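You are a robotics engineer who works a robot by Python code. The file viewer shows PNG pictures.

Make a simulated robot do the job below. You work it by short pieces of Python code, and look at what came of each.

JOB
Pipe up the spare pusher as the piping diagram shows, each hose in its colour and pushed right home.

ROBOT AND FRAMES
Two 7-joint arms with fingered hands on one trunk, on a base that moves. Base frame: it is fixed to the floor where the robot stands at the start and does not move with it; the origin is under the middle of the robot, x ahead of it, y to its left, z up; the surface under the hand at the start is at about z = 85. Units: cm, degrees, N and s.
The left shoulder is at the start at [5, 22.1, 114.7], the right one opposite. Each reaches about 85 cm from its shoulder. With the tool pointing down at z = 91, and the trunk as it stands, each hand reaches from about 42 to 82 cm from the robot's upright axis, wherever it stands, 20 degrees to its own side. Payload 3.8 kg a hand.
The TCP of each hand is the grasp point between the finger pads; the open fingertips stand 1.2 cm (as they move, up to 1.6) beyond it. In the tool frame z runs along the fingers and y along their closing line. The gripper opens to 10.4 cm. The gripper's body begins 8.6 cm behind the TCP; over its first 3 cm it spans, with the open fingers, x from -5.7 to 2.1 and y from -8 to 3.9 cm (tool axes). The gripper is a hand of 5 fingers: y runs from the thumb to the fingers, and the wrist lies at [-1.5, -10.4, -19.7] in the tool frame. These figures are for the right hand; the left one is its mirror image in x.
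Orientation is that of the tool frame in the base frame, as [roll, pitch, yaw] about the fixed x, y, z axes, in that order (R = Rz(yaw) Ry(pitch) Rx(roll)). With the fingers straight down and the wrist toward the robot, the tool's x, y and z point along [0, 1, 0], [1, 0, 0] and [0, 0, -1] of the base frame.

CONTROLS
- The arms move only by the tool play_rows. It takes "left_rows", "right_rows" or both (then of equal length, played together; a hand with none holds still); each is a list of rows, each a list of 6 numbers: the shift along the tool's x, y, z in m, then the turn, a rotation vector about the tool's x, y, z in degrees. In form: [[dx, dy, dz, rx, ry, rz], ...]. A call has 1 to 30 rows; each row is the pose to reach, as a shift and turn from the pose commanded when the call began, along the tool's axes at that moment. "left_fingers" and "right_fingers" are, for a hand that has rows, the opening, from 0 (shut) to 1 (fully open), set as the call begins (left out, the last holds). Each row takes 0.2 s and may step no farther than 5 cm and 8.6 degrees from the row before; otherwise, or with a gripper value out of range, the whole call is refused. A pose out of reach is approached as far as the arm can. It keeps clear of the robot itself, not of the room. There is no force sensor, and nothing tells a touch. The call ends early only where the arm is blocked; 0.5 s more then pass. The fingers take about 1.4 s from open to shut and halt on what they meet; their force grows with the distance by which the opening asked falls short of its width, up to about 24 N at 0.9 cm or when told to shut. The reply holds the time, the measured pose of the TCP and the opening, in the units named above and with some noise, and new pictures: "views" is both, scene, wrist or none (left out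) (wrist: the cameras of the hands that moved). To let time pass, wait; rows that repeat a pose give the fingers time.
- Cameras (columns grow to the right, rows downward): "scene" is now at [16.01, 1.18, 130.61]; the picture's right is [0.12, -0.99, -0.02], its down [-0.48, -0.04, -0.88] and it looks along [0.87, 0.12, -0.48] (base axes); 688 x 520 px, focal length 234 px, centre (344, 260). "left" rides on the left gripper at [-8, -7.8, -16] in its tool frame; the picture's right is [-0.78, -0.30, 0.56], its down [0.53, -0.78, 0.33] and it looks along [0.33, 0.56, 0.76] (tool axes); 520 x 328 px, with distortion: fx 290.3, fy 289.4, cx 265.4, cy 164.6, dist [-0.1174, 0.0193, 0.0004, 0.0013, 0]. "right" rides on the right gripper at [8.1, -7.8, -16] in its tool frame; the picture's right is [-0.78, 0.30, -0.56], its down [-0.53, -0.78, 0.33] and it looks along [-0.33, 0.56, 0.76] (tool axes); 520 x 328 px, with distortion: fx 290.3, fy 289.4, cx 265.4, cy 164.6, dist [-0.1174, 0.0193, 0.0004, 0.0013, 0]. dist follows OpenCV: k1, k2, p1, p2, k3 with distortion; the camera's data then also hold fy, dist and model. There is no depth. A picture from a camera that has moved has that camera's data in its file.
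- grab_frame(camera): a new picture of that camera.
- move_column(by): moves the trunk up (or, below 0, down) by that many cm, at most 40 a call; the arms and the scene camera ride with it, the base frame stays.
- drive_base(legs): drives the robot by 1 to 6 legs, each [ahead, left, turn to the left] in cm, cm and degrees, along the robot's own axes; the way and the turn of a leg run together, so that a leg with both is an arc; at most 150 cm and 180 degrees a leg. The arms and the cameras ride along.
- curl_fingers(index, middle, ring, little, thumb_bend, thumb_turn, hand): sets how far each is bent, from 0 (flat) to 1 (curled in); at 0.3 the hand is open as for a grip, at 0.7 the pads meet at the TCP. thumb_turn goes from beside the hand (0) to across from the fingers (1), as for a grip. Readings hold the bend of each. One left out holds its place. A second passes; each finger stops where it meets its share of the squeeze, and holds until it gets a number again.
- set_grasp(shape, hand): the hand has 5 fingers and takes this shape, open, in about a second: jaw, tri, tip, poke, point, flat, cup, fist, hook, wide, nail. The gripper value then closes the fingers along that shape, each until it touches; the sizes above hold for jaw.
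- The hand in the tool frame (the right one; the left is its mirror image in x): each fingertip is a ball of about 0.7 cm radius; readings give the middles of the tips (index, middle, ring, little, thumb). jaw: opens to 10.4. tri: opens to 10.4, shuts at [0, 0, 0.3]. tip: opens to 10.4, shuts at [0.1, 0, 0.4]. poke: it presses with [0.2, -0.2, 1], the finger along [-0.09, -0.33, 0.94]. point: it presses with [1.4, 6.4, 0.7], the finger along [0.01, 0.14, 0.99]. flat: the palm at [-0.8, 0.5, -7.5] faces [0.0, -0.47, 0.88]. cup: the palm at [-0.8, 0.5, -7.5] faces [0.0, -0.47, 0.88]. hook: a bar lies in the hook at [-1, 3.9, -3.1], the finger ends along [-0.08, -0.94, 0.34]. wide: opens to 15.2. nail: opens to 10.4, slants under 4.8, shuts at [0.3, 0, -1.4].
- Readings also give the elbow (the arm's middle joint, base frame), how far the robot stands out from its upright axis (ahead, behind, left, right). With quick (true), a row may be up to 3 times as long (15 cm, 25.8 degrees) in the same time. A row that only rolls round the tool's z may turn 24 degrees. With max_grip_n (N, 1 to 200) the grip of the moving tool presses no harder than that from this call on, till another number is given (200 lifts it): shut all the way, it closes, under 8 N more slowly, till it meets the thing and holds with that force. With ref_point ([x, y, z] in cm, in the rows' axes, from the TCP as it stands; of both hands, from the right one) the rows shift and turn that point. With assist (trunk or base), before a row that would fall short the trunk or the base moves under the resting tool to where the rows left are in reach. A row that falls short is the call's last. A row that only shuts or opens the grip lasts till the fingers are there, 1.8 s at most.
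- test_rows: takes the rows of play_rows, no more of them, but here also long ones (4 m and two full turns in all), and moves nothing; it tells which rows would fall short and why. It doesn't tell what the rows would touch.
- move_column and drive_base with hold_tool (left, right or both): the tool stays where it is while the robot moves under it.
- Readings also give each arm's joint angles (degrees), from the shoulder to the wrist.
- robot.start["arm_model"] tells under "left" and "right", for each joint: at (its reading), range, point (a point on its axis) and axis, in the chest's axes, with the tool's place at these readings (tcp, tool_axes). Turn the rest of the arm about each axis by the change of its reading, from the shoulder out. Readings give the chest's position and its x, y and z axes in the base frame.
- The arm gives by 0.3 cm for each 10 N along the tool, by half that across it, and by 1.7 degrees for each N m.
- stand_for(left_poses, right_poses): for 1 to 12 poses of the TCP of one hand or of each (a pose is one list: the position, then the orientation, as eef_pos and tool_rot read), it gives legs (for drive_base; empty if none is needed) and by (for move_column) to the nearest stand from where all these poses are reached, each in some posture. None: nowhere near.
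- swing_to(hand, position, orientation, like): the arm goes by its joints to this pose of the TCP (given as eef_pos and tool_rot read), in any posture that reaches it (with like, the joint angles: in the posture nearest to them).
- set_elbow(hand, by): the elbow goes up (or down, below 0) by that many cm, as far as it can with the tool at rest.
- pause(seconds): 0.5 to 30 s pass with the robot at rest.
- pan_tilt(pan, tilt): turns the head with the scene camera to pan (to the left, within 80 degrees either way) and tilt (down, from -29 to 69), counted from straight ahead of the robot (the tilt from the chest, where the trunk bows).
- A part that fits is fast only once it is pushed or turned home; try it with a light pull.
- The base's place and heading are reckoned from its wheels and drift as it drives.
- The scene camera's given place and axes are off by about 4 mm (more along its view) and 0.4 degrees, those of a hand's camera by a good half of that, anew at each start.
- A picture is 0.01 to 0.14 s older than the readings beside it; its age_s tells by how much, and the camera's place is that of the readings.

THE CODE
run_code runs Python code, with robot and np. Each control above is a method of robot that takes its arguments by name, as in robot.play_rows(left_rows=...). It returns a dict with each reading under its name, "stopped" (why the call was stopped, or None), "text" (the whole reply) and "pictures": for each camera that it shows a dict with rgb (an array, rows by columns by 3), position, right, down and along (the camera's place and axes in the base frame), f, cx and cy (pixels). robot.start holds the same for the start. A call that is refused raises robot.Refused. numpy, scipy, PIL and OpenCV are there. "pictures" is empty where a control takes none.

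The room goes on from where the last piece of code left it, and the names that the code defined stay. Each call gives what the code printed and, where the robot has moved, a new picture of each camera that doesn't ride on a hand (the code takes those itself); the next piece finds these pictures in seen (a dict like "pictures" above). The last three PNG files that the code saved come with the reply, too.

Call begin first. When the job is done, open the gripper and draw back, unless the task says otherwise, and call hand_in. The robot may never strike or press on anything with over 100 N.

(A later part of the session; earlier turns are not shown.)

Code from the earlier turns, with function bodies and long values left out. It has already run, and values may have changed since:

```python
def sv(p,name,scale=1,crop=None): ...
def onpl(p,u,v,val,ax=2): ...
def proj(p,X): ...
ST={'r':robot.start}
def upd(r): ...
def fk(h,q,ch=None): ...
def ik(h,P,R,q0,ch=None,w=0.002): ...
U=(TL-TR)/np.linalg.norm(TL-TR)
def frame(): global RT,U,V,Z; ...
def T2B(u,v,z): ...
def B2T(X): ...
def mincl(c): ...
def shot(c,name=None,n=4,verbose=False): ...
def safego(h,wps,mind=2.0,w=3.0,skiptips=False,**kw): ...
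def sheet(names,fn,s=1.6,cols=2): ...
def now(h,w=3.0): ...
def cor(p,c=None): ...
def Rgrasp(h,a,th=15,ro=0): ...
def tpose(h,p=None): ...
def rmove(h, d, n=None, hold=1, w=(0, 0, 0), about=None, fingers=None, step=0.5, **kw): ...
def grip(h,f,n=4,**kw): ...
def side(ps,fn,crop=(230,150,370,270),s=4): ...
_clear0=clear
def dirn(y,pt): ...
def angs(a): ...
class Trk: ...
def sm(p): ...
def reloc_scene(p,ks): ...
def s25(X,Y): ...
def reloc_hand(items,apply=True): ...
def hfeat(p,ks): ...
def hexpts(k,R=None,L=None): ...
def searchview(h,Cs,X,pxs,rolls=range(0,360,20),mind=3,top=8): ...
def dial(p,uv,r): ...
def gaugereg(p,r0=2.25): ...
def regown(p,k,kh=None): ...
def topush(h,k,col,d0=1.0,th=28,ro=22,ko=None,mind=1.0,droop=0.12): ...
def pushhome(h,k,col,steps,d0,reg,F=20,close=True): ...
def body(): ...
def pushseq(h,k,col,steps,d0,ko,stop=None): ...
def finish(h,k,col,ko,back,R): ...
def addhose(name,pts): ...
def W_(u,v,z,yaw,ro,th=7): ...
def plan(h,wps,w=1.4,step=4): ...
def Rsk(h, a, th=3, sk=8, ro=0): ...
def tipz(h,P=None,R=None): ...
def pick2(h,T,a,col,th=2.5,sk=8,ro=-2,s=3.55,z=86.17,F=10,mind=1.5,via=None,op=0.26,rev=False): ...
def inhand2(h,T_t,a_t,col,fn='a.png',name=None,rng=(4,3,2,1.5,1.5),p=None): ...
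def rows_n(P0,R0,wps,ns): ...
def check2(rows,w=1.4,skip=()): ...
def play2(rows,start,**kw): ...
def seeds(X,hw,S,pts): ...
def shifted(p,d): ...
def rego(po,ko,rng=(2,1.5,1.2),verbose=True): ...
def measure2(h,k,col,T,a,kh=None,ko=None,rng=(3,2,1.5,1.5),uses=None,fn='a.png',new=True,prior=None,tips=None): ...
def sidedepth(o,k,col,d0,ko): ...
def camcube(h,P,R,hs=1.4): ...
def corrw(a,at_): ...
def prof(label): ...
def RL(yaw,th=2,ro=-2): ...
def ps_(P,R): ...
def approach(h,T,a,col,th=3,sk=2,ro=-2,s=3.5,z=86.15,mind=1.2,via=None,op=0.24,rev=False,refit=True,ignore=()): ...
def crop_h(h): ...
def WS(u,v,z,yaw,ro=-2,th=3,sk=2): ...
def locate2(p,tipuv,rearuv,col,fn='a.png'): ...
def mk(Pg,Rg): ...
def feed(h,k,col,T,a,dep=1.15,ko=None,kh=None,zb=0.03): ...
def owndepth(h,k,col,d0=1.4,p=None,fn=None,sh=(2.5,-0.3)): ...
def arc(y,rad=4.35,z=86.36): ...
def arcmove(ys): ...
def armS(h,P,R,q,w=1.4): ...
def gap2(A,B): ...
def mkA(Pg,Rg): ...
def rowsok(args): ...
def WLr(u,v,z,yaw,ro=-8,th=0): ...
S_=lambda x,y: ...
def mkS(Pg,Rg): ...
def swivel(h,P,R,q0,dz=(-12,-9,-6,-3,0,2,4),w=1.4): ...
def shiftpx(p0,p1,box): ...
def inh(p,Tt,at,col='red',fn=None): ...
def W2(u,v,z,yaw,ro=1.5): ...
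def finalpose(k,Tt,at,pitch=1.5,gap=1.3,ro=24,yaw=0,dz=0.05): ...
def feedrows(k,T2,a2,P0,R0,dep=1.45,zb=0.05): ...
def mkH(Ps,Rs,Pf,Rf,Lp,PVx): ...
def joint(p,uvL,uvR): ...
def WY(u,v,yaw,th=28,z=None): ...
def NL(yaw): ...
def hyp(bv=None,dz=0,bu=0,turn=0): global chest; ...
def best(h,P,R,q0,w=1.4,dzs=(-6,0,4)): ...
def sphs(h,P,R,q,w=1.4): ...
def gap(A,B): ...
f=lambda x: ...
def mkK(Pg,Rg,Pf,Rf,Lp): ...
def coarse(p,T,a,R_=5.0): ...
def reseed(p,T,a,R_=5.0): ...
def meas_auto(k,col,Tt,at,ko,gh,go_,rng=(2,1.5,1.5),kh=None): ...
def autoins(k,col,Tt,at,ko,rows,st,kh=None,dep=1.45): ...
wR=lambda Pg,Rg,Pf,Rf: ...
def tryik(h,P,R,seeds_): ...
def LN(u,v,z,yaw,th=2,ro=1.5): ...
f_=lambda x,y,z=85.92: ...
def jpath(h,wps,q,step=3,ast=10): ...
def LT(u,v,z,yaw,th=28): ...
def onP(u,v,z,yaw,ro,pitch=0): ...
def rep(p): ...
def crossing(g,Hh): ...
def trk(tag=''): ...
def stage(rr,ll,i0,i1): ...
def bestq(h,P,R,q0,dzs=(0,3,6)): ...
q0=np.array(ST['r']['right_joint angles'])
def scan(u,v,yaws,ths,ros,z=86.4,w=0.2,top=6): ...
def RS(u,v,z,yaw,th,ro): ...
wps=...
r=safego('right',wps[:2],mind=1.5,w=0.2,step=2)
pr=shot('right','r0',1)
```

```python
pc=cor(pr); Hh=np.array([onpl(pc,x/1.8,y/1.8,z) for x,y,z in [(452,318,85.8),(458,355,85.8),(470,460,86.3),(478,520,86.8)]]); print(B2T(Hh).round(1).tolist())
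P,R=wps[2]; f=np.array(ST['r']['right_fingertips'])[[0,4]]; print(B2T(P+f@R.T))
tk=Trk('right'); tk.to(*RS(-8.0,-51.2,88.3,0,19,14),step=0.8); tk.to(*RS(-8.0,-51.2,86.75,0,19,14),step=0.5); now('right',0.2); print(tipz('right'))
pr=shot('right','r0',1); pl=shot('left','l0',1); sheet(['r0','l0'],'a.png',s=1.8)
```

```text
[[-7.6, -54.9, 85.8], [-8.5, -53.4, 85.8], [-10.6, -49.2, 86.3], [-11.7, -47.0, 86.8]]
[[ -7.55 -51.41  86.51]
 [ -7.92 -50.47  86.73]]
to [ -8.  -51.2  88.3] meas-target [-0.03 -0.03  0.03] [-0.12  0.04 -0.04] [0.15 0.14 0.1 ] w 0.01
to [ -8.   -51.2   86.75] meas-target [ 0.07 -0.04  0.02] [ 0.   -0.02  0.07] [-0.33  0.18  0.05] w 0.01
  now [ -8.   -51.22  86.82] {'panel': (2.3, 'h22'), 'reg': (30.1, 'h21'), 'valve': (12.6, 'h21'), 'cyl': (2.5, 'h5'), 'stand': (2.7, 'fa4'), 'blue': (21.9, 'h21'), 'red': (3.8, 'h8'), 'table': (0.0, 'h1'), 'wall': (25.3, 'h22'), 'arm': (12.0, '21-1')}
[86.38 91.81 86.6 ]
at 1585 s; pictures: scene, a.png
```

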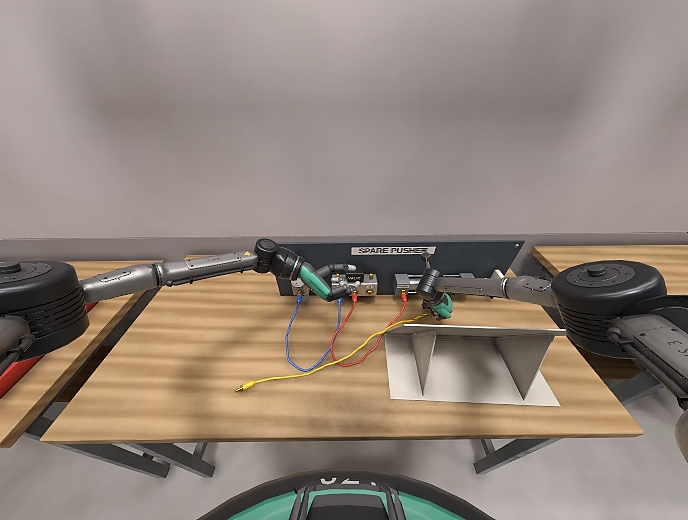

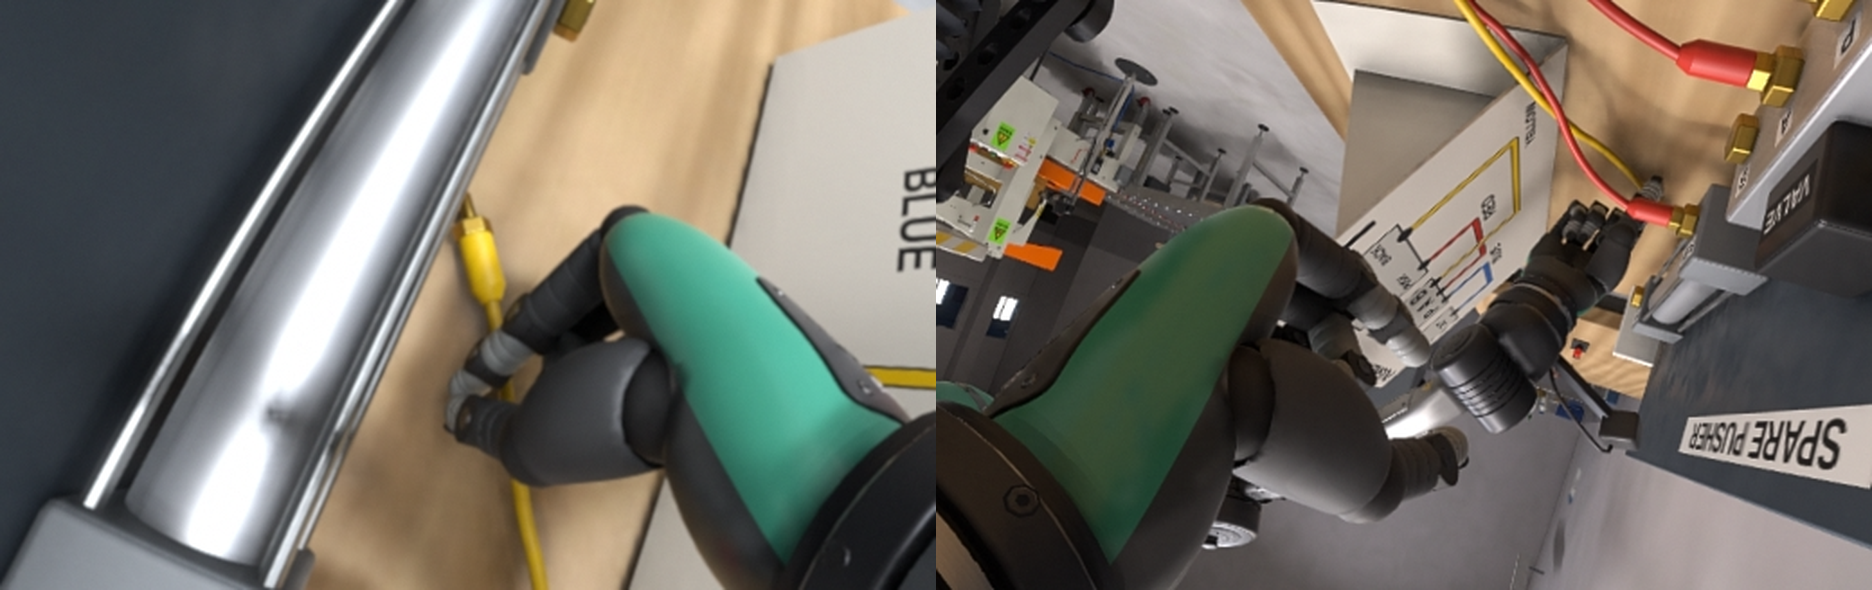

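```python
tk.to(*RS(-8.0,-51.2,86.38,0,19,14),step=0.3); print(tipz('right'))
tk.to(*RS(-10.3,-51.8,86.4,3,12,13),step=0.4,astep=1.2); print(tipz('right')); now('right',0.2); p1=shot('right','r1',1)
tk.to(*RS(-12.3,-52.5,86.42,10,4,12),step=0.4,astep=1.5); print(tipz('right')); now('right',0.2)
pr=shot('right','r0',1); pl=shot('left','l0',1); sheet(['r1','r0','l0'],'a.png',s=1.7)
```

```text
to [ -8.   -51.2   86.38] meas-target [-0.04  0.01  0.08] [-0.09  0.01 -0.02] [-0.13  0.08  0.04] w 0.01
[86.06 91.49 86.28]
to [-10.3 -51.8  86.4] meas-target [-0.    0.12  0.  ] [-0.02  0.02  0.04] [ 0.03 -0.3  -0.11] w 0.01
[86.16 91.71 86.33]
  now [-10.32 -51.78  86.44] {'panel': (2.7, 'h22'), 'reg': (31.0, 'h21'), 'valve': (12.8, 'h22'), 'cyl': (4.1, 'h5'), 'stand': (2.4, 'h11'), 'blue': (22.8, 'h21'), 'red': (4.6, 'h8'), 'table': (-0.3, 'h1'), 'wall': (25.6, 'h22'), 'arm': (12.7, '21-1')}
to [-12.3  -52.5   86.42] meas-target [-0.06  0.02  0.09] [-0.02 -0.12 -0.07] [ 0.01  0.02 -0.2 ] w 0.01
[86.19 92.06 86.39]
  now [-12.32 -52.62  86.35] {'panel': (2.7, 'h22'), 'reg': (31.7, 'h21'), 'valve': (11.8, 'h22'), 'cyl': (4.8, 'h14'), 'stand': (1.8, 'h11'), 'blue': (23.6, 'h21'), 'red': (5.9, 'h8'), 'table': (-0.2, 'h1'), 'wall': (25.7, 'h22'), 'arm': (13.5, '21-1')}
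at 1590 s; pictures: scene, a.png
```

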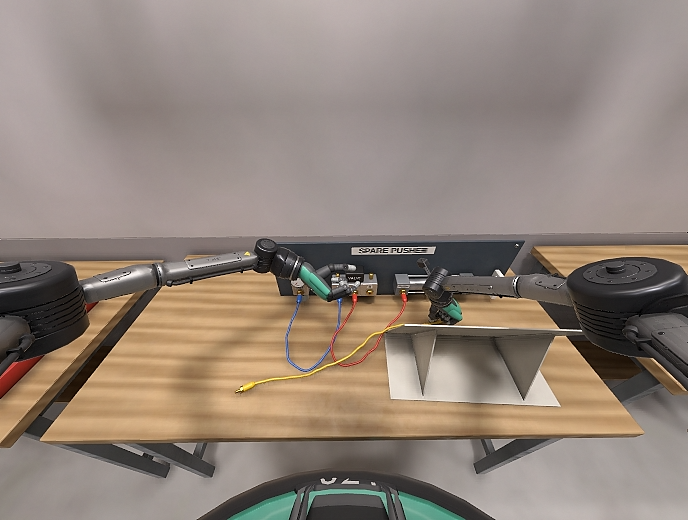

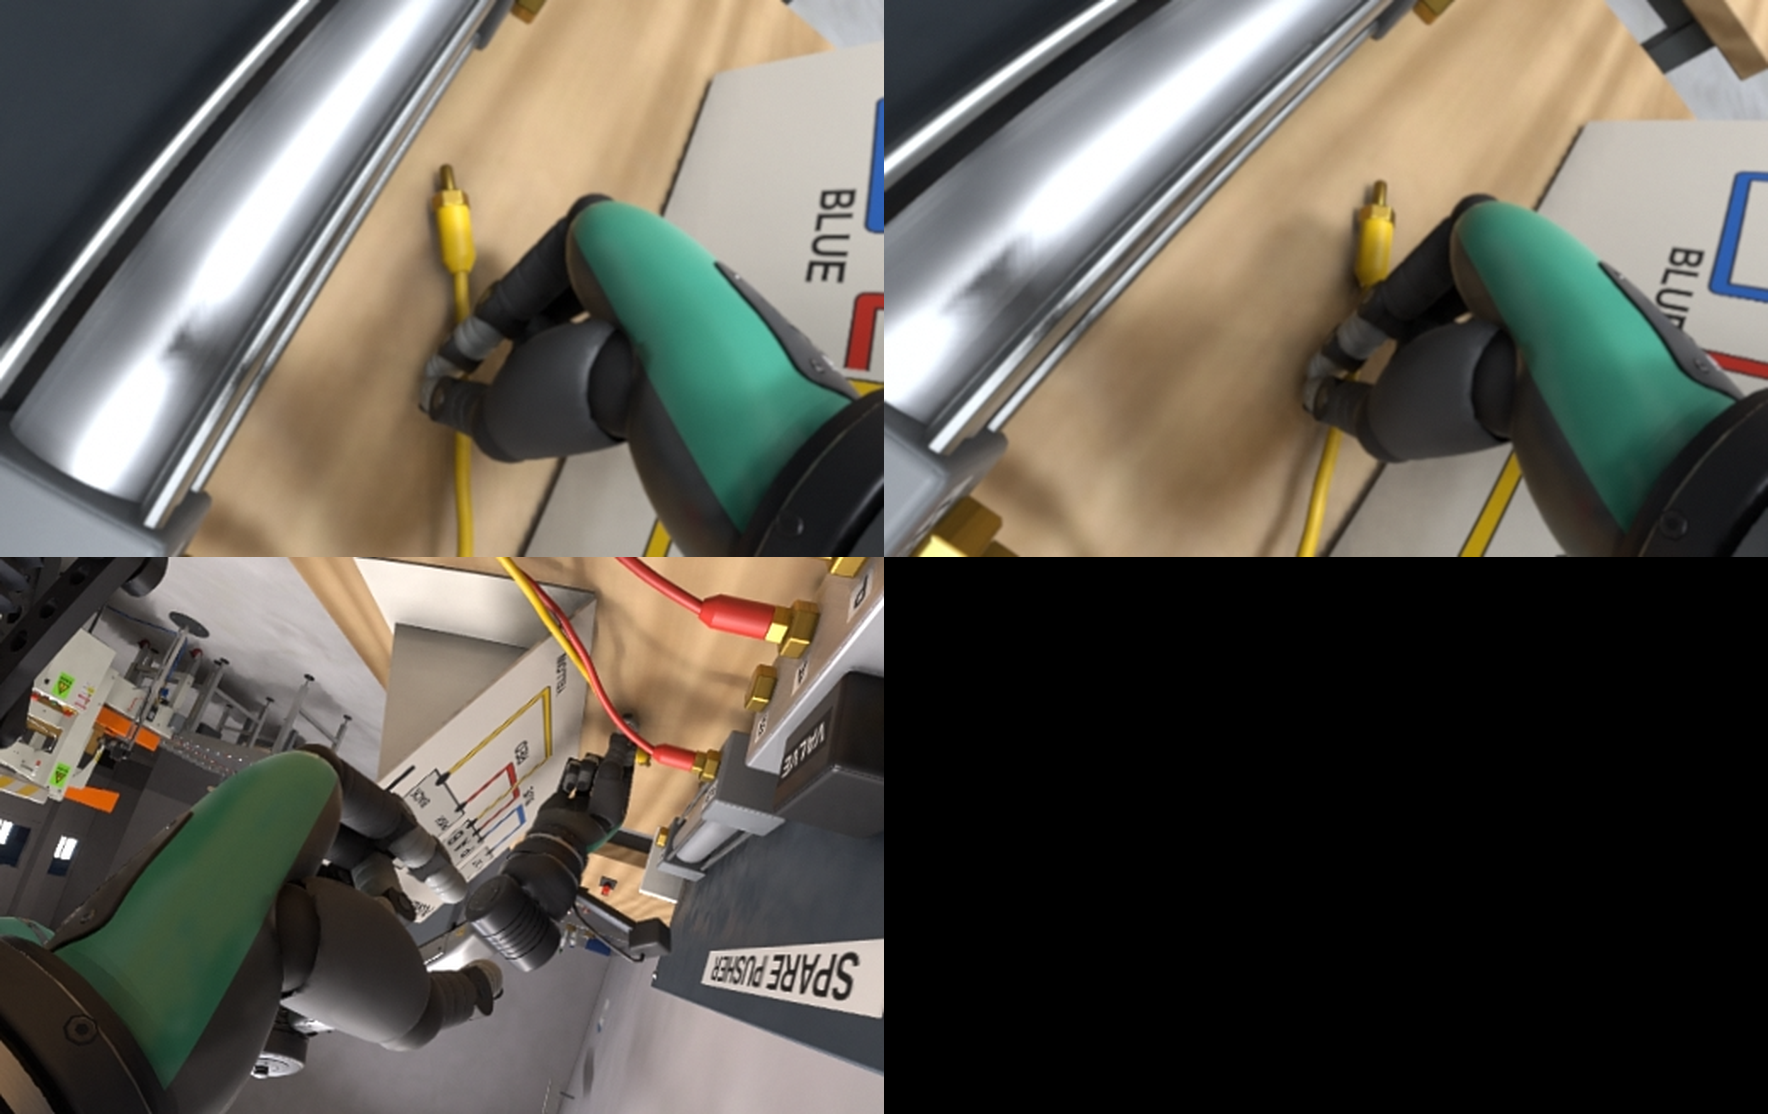

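```python
rmove('right',0.8*U+np.array([0,0,0.3]),step=0.4); r=safego('right',[RS(-11.3,-56,92,5,8,10)],mind=1.2,w=0.2,step=1.5); assert r
g=shot('right','g',1); sv(g,'b.png',2); pc0=cor(pr)
T=onpl(pc0,(1381-884)/1.7,181/1.7,85.92); r_=onpl(pc0,(1372-884)/1.7,289/1.7,85.92); a=(T-r_)/np.linalg.norm(T-r_); print(B2T(T),B2T(r_),angs(a))
print(proj(cor(g),T),proj(cor(g),r_))
```

```text
rmove right asked [ 0.8 -0.   0.3] got [ 0.78 -0.09  0.24] rot [-0.14  0.02 -0.01] at [-11.57 -52.57  86.73] w 0.01
path: worst clearance ('table', 1.9, 'h1', 0) ik err 0.01 q end [  82.87   36.75 -120.61   69.54 -113.03   65.1   -45.27]
right pos [78.58, -54.46, 92.0] rot [-169.7, -7.9, 10.0] w 0.01 q [82.6, 36.6, -120.3, 69.3, -113.1, 64.9, -45.6] elb [49.56, -62.5, 131.12] t 1594.7
[ -9.46 -61.43  85.92] [-12.02 -56.82  85.92] (np.float64(-61.00684945194301), np.float64(0.0))
[250.3  163.15] [249.75 220.87]
at 1595 s; pictures: scene, b.png
```

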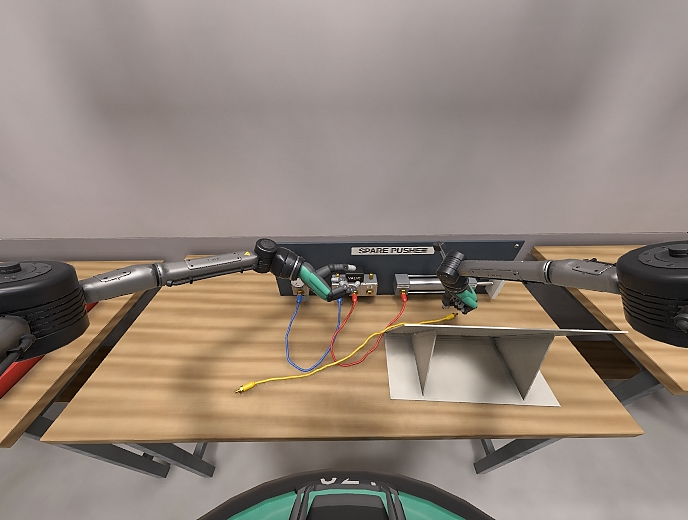

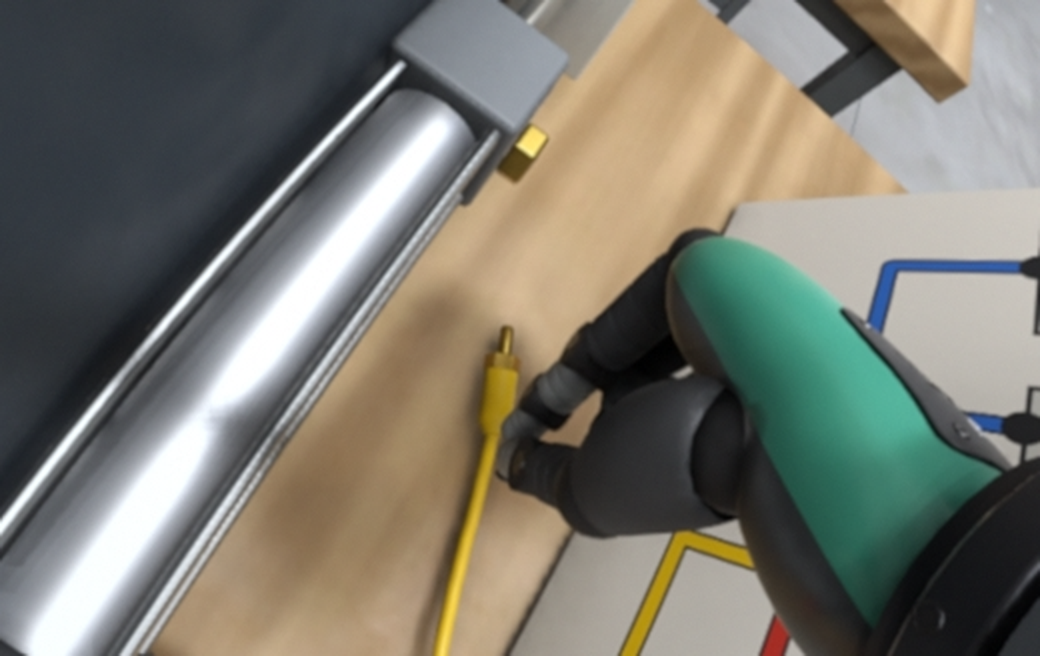

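```python
T,a=locate2(g,(507/2,326/2),(493/2,438/2),'yellow',fn='a.png'); c=B2T(T-3.3*a); print(c)
q0=np.array(ST['r']['right_joint angles'])
for yaw in (-60,-45,-30,-15):
    print('yaw',yaw); scan(c[0],c[1],(yaw,),(2,8,14,20,26),(0,4,8),w=3.0,top=3)
```

```text
seed [ -9.71 -61.63  85.92] (np.float64(-67.77983483955727), np.float64(0.0)) 5.203000781849422
plug tip [ -9.7  -61.64  85.92] yaw,pitch [-66.24   0.06] n [57] sd [0.02 0.03 0.06 0.53 0.55]
[-11.02 -58.62  85.91]
yaw -60
-11.024876883116896 -58.62094214168588
yaw -45
-11.024876883116896 -58.62094214168588
yaw -30
-11.024876883116896 -58.62094214168588
   (0.9, -30, 14, 8, {'panel': (1.4, 'h22'), 'stand': (0.9, 'h13')}, 125)
   (0.7, -30, 14, 4, {'panel': (0.7, 'h22'), 'stand': (1.2, 'h13')}, 124)
   (0.7, -30, 20, 0, {'panel': (1.7, 'h22'), 'stand': (0.7, 'h13')}, 124)
yaw -15
-11.024876883116896 -58.62094214168588
   (1.6, -15, 14, 0, {'panel': (1.7, 'h22'), 'stand': (1.6, 'h13')}, 125)
   (1.4, -15, 14, 4, {'panel': (2.0, 'h22'), 'stand': (1.4, 'h13')}, 126)
   (1.2, -15, 14, 8, {'panel': (2.3, 'h22'), 'stand': (1.2, 'h13')}, 127)
at 1595 s; pictures: a.png
```

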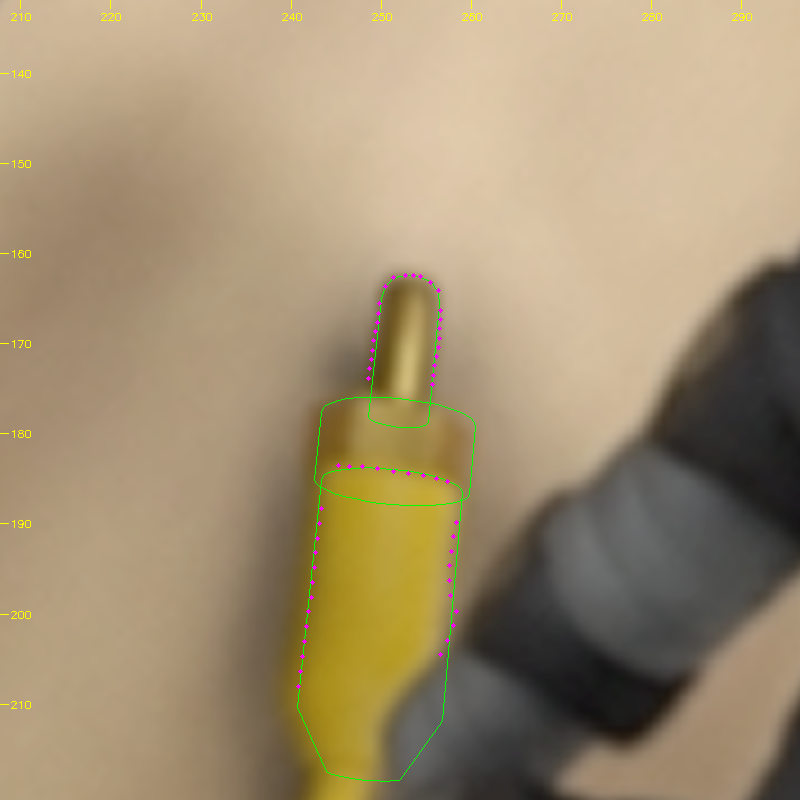

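```python
def RT_(u,v,z,yaw,th,ro=1.5):
    R=Rgrasp('right',dirn(yaw,0),th,ro); return (T2B(u,v,z)-R@np.array([0,0,0.36]),R)
c=B2T(T-2.75*a); print(c)
wps=[RT_(c[0],c[1],90.5,-13,15),RT_(c[0],c[1],87.6,-13,15)]
plan('right',wps+[RT_(c[0],c[1],85.95,-13,15)],w=4.0,step=2.5)
r=safego('right',wps,mind=1.0,w=4.0,step=1.5,astep=3,fingers=0.39); assert r
now('right',4); pr=shot('right','r0',1); pl=shot('left','l0',1); sheet(['r0','l0'],'a.png',s=1.8)
```

```text
[-10.8  -59.12  85.91]
[-11. -57.  91.] [  81.   34. -121.   66. -115.   69.  -35.] [-40. -60. 130.] 0.0 {'panel': (2.5, 'h22'), 'cyl': (4.4, 'h0'), 'stand': (4.4, 'h11'), 'table': (4.6, 'h1')}
[-11. -59.  91.] [  79.   30. -122.   60. -116.   73.  -26.] [-40. -58. 129.] 0.0 {'panel': (2.2, 'h22'), 'cyl': (4.2, 'h7'), 'stand': (3.7, 'h13'), 'table': (4.2, 'h1')}
[-11. -59.  89.] [  77.   28. -122.   57. -116.   71.  -26.] [-40. -57. 128.] 0.0 {'panel': (2.2, 'h22'), 'cyl': (4.2, 'h7'), 'stand': (3.0, 'h13'), 'table': (2.8, 'h1')}
[-11. -59.  88.] [  75.   27. -122.   54. -116.   70.  -26.] [-40. -56. 127.] 0.0 {'panel': (2.2, 'h22'), 'cyl': (4.4, 'h7'), 'stand': (2.3, 'h13'), 'table': (1.3, 'h1')}
[-11. -59.  86.] [  72.   25. -122.   49. -116.   68.  -27.] [-40. -55. 126.] 0.0 {'panel': (2.2, 'h22'), 'cyl': (4.4, 'h8'), 'stand': (1.5, 'h13'), 'table': (-0.3, 'h1')}
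path: worst clearance ('table', 1.3, 'h1', 3) ik err 0.01 q end [  74.55   26.77 -121.73   53.87 -116.02   69.95  -26.3 ]
right pos [79.18, -57.84, 87.91] rot [-178.7, -14.8, -7.2] w 3.74 q [74.5, 27.0, -121.4, 54.2, -116.4, 70.3, -26.3] elb [50.59, -58.62, 126.89] t 1597.1
  now [-10.95 -59.2   87.91] {'panel': (2.2, 'h22'), 'reg': (32.3, 'h21'), 'valve': (13.9, 'h21'), 'cyl': (4.4, 'h8'), 'stand': (2.3, 'h13'), 'blue': (23.9, 'h21'), 'red': (9.5, 'h20'), 'table': (1.3, 'h1'), 'wall': (25.1, 'h22'), 'arm': (14.6, '21-1')}
at 1597 s; pictures: scene, a.png
```

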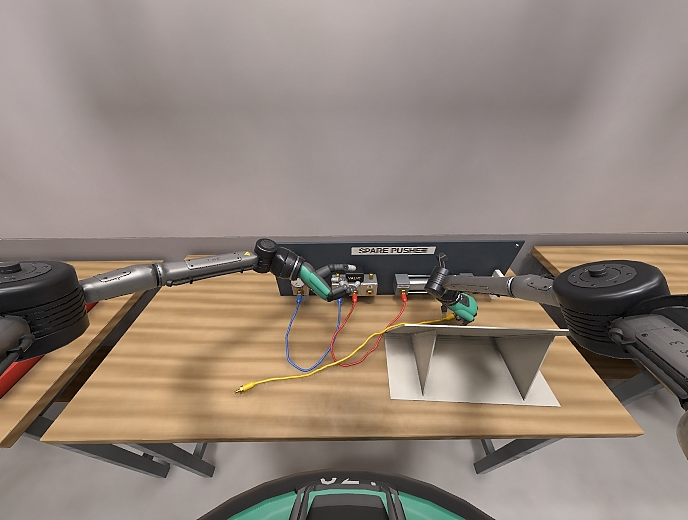

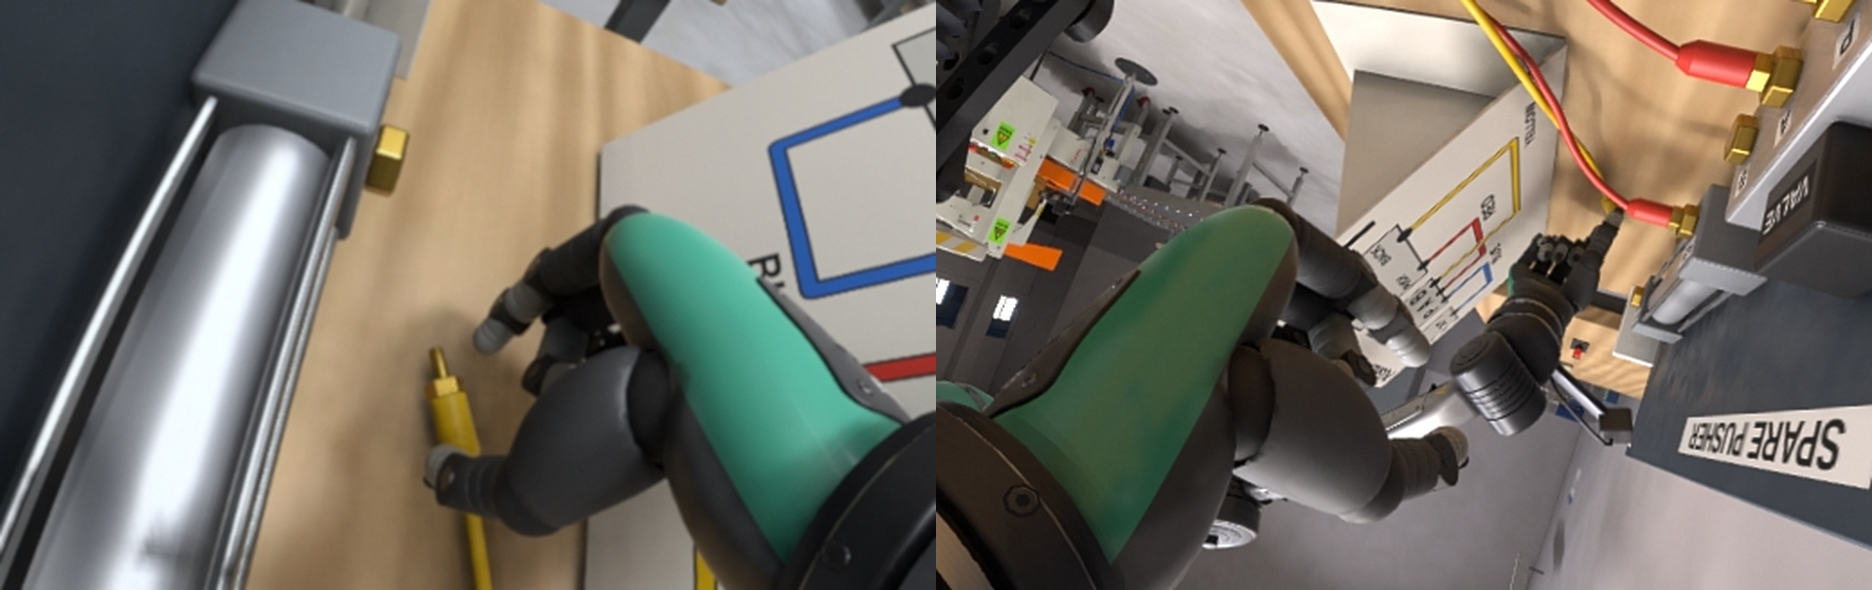

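```python
T,a=locate2(pr,(436/1.8,347/1.8),(470/1.8,478/1.8),'yellow',fn=None)
P,R=tpose('right',pr); f=P+np.array(ST['r']['right_fingertips'])[[0,4]]@R.T; n=np.cross(Z,a)
print('tips s,lat',[(round(float((T-x)@a),2),round(float((x-T)@n),2)) for x in f])
c=B2T(T-2.75*a); tk=Trk('right'); tk.to(*RT_(c[0],c[1],87.3,-13,15)); tk.to(*RT_(c[0],c[1],85.97,-13,15)); print(tipz('right')); now('right',4)
s1=shot('right',n=1); grip('right',0,9,max_grip_n=5); s2=shot('right',n=1); side([s1,s2],'a.png',(200,160,330,280),6)
```

```text
seed [ -9.59 -61.8   85.92] (np.float64(-68.12185089212828), np.float64(0.0)) 5.474903848797417
plug tip [ -9.52 -61.79  85.92] yaw,pitch [-68.06  -0.06] n [57] sd [0.02 0.03 0.06 0.44 0.55]
tips s,lat [(0.54, -1.71), (4.99, 1.35)]
to [-10.64 -59.23  87.65] meas-target [-0.09  0.22  0.22] [-0.04  0.07  0.11] [ 0.17 -0.19 -0.02] w 3.74
to [-10.64 -59.23  86.32] meas-target [-0.15  0.14  0.03] [ 0.1   0.07 -0.14] [ 0.19 -0.13 -0.01] w 3.77
[85.86 90.68 86.1 ]
  now [-10.54 -59.16  86.18] {'panel': (1.9, 'h22'), 'reg': (32.2, 'h21'), 'valve': (13.3, 'h21'), 'cyl': (4.1, 'h8'), 'stand': (1.7, 'h13'), 'blue': (23.1, 'h21'), 'red': (8.2, 'h20'), 'table': (-0.5, 'h1'), 'wall': (24.9, 'h22'), 'arm': (14.9, '21-1')}
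grip 1.8 [0.66, 0.98, 0.99, 1.0, 0.62, 1.0] [[0.06, 1.23, 0.23], [-0.87, -0.28, -5.43], [0.16, -1.65, 0.25]]
at 1601 s; pictures: scene, a.png
```

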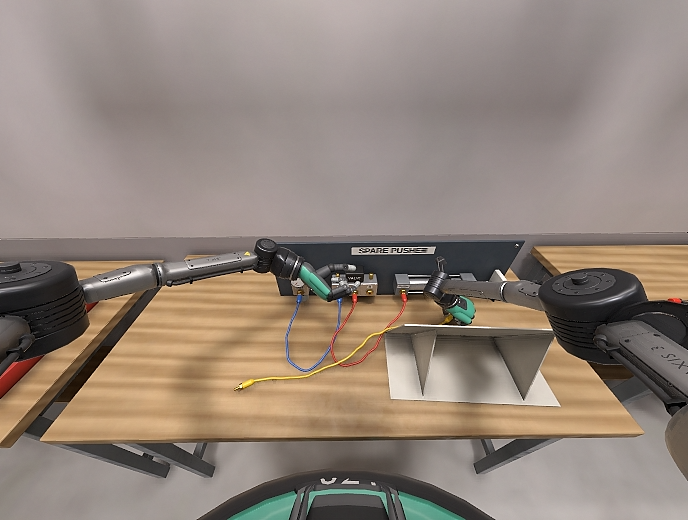

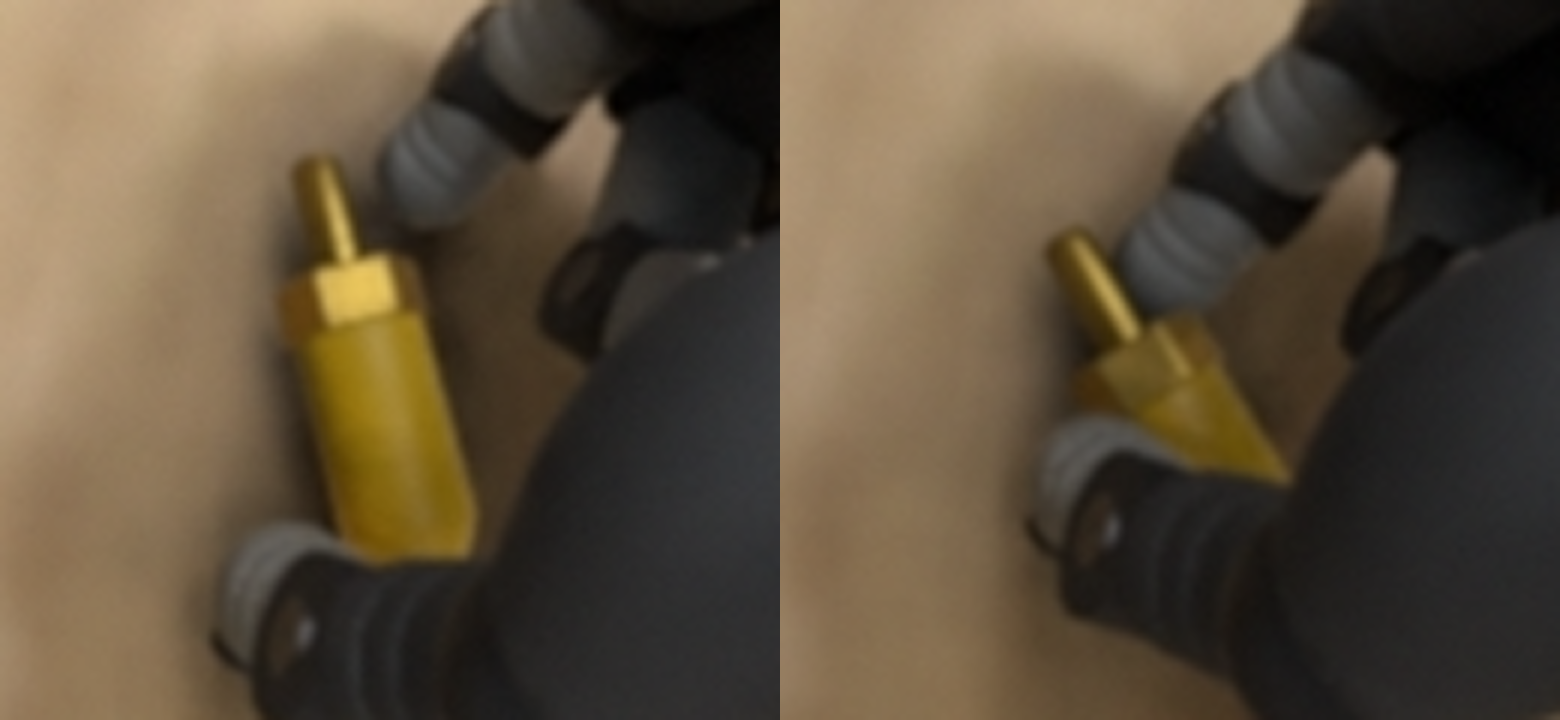

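```python
wps=[RT_(-10.6,-60.5,86.0,3,11),RT_(-10.9,-63,86.0,20,6),RT_(-11.1,-67.5,86.0,22,5)]
plan('right',wps,w=1.8,step=2.5)
for (u,v,yaw) in [(-12.4,-67,0),(-12.4,-67,-8),(-12.4,-67,8),(-12.0,-68.5,5)]:
    P,R=W2(u,v,86.3,yaw); q,e,ea=ik('right',P,R,np.array(ST['r']['right_joint angles']),w=0.01); print(u,v,yaw,round(e+ea,2),q.round(0),{k_:v_ for k_,v_ in _clear0('right',P,R,2.5,q).items() if v_[0]<4})
```

```text
[-11. -60.  86.] [  73.   28. -123.   53. -118.   65.  -33.] [-40. -57. 127.] 0.0 {'panel': (2.4, 'h22'), 'cyl': (4.5, 'h9'), 'stand': (2.0, 'fa4'), 'table': (-0.2, 'h1')}
[-11. -61.  86.] [  74.   30. -124.   56. -120.   61.  -39.] [-40. -58. 127.] 0.0 {'panel': (2.8, 'h22'), 'cyl': (4.2, 'h5'), 'stand': (2.1, 'fa4'), 'table': (-0.2, 'h1')}
[-11. -62.  86.] [  75.   33. -126.   58. -121.   56.  -47.] [-41. -59. 128.] 0.0 {'panel': (3.4, 'h22'), 'cyl': (3.6, 'h5'), 'stand': (2.1, 'fa4'), 'table': (-0.2, 'h1')}
[-11. -63.  86.] [  76.   35. -127.   59. -122.   52.  -55.] [-41. -60. 128.] 0.0 {'panel': (4.2, 'h22'), 'cyl': (3.0, 'h5'), 'stand': (2.0, 'fa5'), 'table': (-0.1, 'h1')}
[-11. -65.  86.] [  76.   37. -127.   57. -122.   49.  -59.] [-42. -61. 128.] 0.0 {'panel': (4.3, 'h22'), 'cyl': (3.4, 'h5'), 'stand': (1.9, 'fa5'), 'table': (-0.1, 'h1')}
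[-11. -68.  86.] [  76.   38. -127.   55. -120.   47.  -63.] [-42. -62. 128.] 0.0 {'panel': (4.4, 'h22'), 'cyl': (1.9, 'h5'), 'stand': (1.7, 'fa5'), 'table': (-0.1, 'h1')}
-12.4 -67 0 0.04 [  72.   32. -121.   45. -112.   61.  -57.] {'panel': (1.6, 'h22'), 'cyl': (3.8, 'h5'), 'stand': (2.2, 'fa4'), 'table': (-0.1, 'h1')}
-12.4 -67 -8 0.06 [  70.   28. -118.   37. -109.   65.  -56.] {'panel': (0.5, 'h22'), 'stand': (2.1, 'h11'), 'table': (-0.1, 'h1')}
-12.4 -67 8 0.03 [  74.   35. -124.   51. -115.   57.  -59.] {'panel': (2.8, 'h22'), 'cyl': (3.4, 'h5'), 'stand': (2.2, 'fa4'), 'table': (-0.1, 'h1')}
-12.0 -68.5 5 0.04 [  72.   33. -122.   45. -113.   57.  -62.] {'panel': (1.9, 'h22'), 'cyl': (2.7, 'h5'), 'stand': (2.1, 'fa4'), 'table': (-0.1, 'h1')}
at 1601 s; pictures: none, as the robot has not moved
```

```python
upd(robot.set_elbow(hand='right',by=2.5)); now('right',1.8); grip('right',0,1,max_grip_n=7)
tk=Trk('right'); seq=[]
tk.to(*wps[0],step=0.5,astep=2.5); seq.append(shot('right',n=1)); now('right',1.8)
tk.to(*wps[1],step=0.5,astep=2.5); seq.append(shot('right',n=1)); now('right',1.8)
side(seq,'a.png',(200,160,330,280),6)
```

```text
now [-10.54 -59.16  86.19] {'panel': (1.9, 'h22'), 'reg': (32.2, 'h21'), 'valve': (13.3, 'h21'), 'cyl': (4.1, 'h9'), 'stand': (1.7, 'h13'), 'blue': (23.1, 'h21'), 'red': (8.2, 'h20'), 'table': (-0.4, 'h1'), 'wall': (24.9, 'h22'), 'arm': (14.9, '21-1')}
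grip 1.66 [0.66, 0.97, 0.99, 1.0, 0.62, 1.0] [[0.14, 1.2, 0.38], [-0.72, -0.31, -5.33], [0.11, -1.51, 0.16]]
to [-10.67 -60.51  86.35] meas-target [-0.   -0.08  0.03] [0.02 0.07 0.04] [-0.16 -0.09  0.03] w 1.33
  now [-10.65 -60.44  86.39] {'panel': (2.8, 'h22'), 'reg': (35.3, 'h21'), 'valve': (16.5, 'h21'), 'cyl': (4.2, 'h5'), 'stand': (2.5, 'fa4'), 'blue': (25.9, 'h21'), 'red': (10.6, 'h20'), 'table': (-0.2, 'h1'), 'wall': (25.8, 'h22'), 'arm': (17.4, '21-1')}
to [-10.93 -63.02  86.36] meas-target [0.06 0.03 0.04] [-0.    0.02  0.14] [-0.05 -0.14 -0.13] w 1.34
  now [-10.94 -63.    86.5 ] {'panel': (4.1, 'h22'), 'reg': (38.9, 'h22'), 'valve': (17.9, 'h22'), 'cyl': (3.0, 'h5'), 'stand': (1.9, 'fa5'), 'blue': (29.9, 'h22'), 'red': (12.2, 'h22'), 'table': (0.0, 'h1'), 'wall': (27.1, 'h22'), 'arm': (21.5, '21-1')}
at 1607 s; pictures: scene, a.png
```

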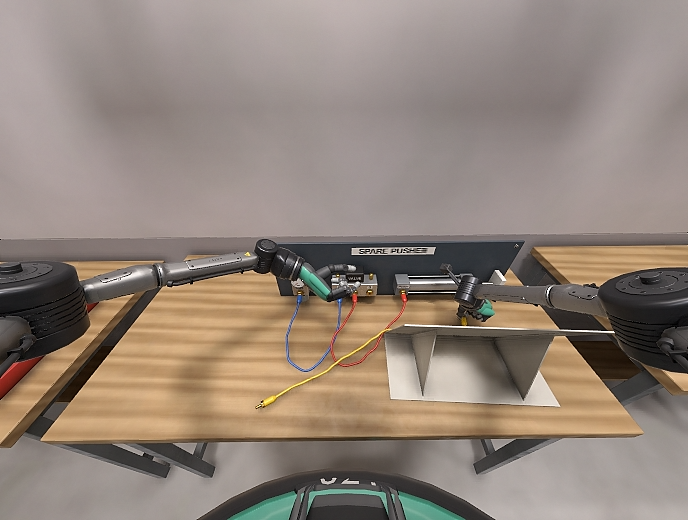

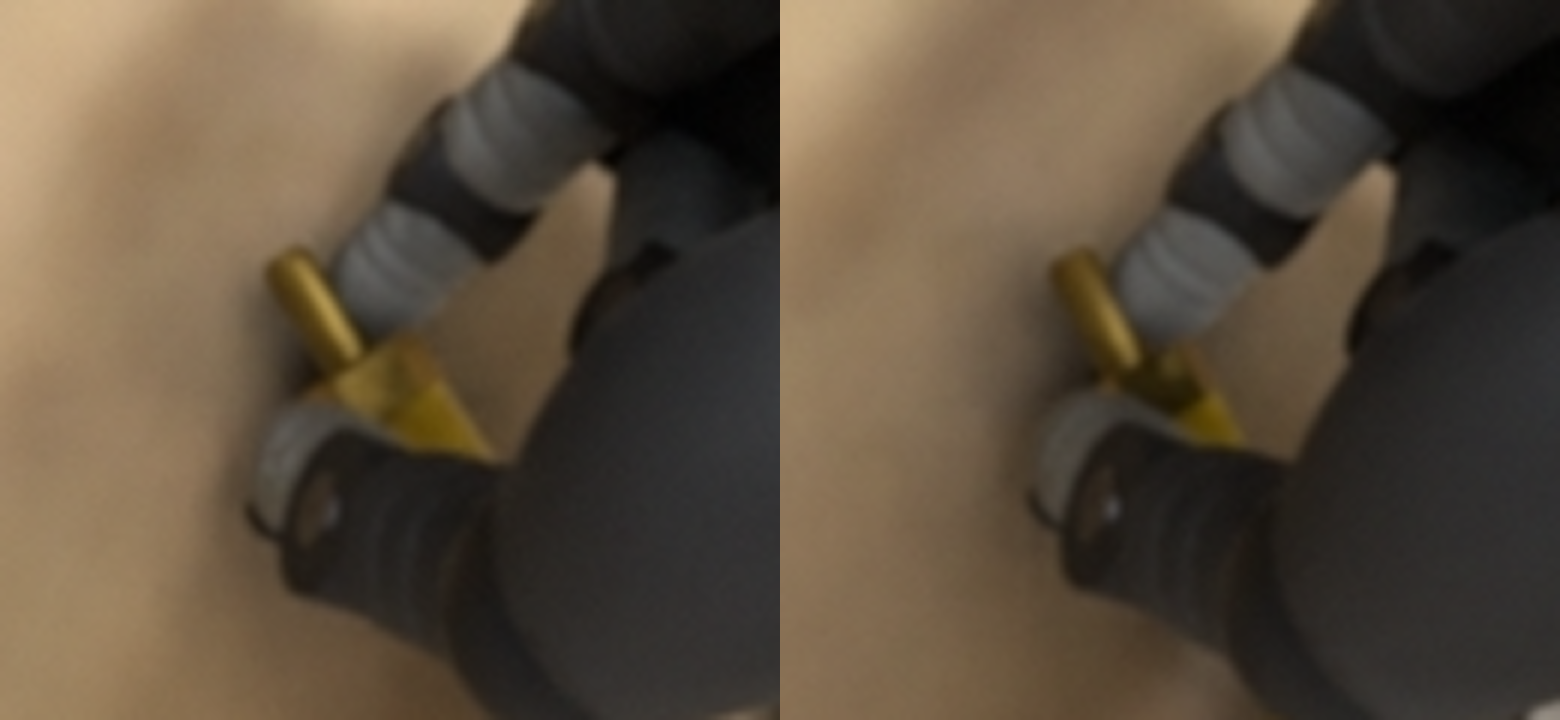

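```python
grip('right',0.3,4); s1=shot('right',n=1)
r=safego('right',[RS(-11.2,-63,88.3,16,5,2),RS(-12.0,-62.5,91,6,4,2)],mind=-0.5,w=3,step=1,astep=3); assert r
now('right',10.4)
upd(robot.set_grasp(shape='tri',hand='right')); grip('right',0.26,5); now('right',2.7)
g=shot('right','g',1); sv(g,'b.png',3); side([s1],'a.png',(200,160,330,280),6)
```

```text
grip 2.67 [0.61, 0.98, 0.99, 1.0, 0.61, 1.0] [[0.04, 1.88, 0.33], [-0.96, -0.48, -5.39], [0.14, -1.79, 0.28]]
path: worst clearance ('table', 1.8, 'h1', 0) ik err 0.0 q end [  80.08   37.54 -121.33   63.9  -117.51   66.92  -50.92]
right pos [78.7, -61.28, 90.88] rot [-178.2, -3.9, 12.4] w 3.54 q [79.8, 37.1, -121.1, 63.3, -117.8, 67.0, -51.4] elb [49.19, -63.26, 130.19] t 1610.9
  now [-11.8  -62.57  90.88] {'panel': (2.2, 'h22'), 'reg': (37.9, 'h21'), 'valve': (19.7, 'h22'), 'cyl': (3.7, 'h3'), 'stand': (4.8, 'h11'), 'blue': (30.4, 'h21'), 'red': (11.4, 'h7'), 'table': (4.3, 'h1'), 'wall': (25.2, 'h22'), 'arm': (19.7, '21-1')}
grip 2.74 [0.6, 0.6, 0.95, 0.96, 0.6, 1.0] [[0.79, 1.97, 0.45], [-0.86, 2.04, 0.43], [0.07, -2.09, 0.24]]
  now [-11.8  -62.58  90.84] {'panel': (2.2, 'h22'), 'reg': (37.9, 'h21'), 'valve': (19.6, 'h22'), 'cyl': (4.6, 'h5'), 'stand': (4.8, 'h11'), 'blue': (30.4, 'h21'), 'red': (14.2, 'h8'), 'table': (4.4, 'h1'), 'wall': (25.2, 'h22'), 'arm': (19.7, '21-1')}
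at 1614 s; pictures: scene, b.png, a.png
```

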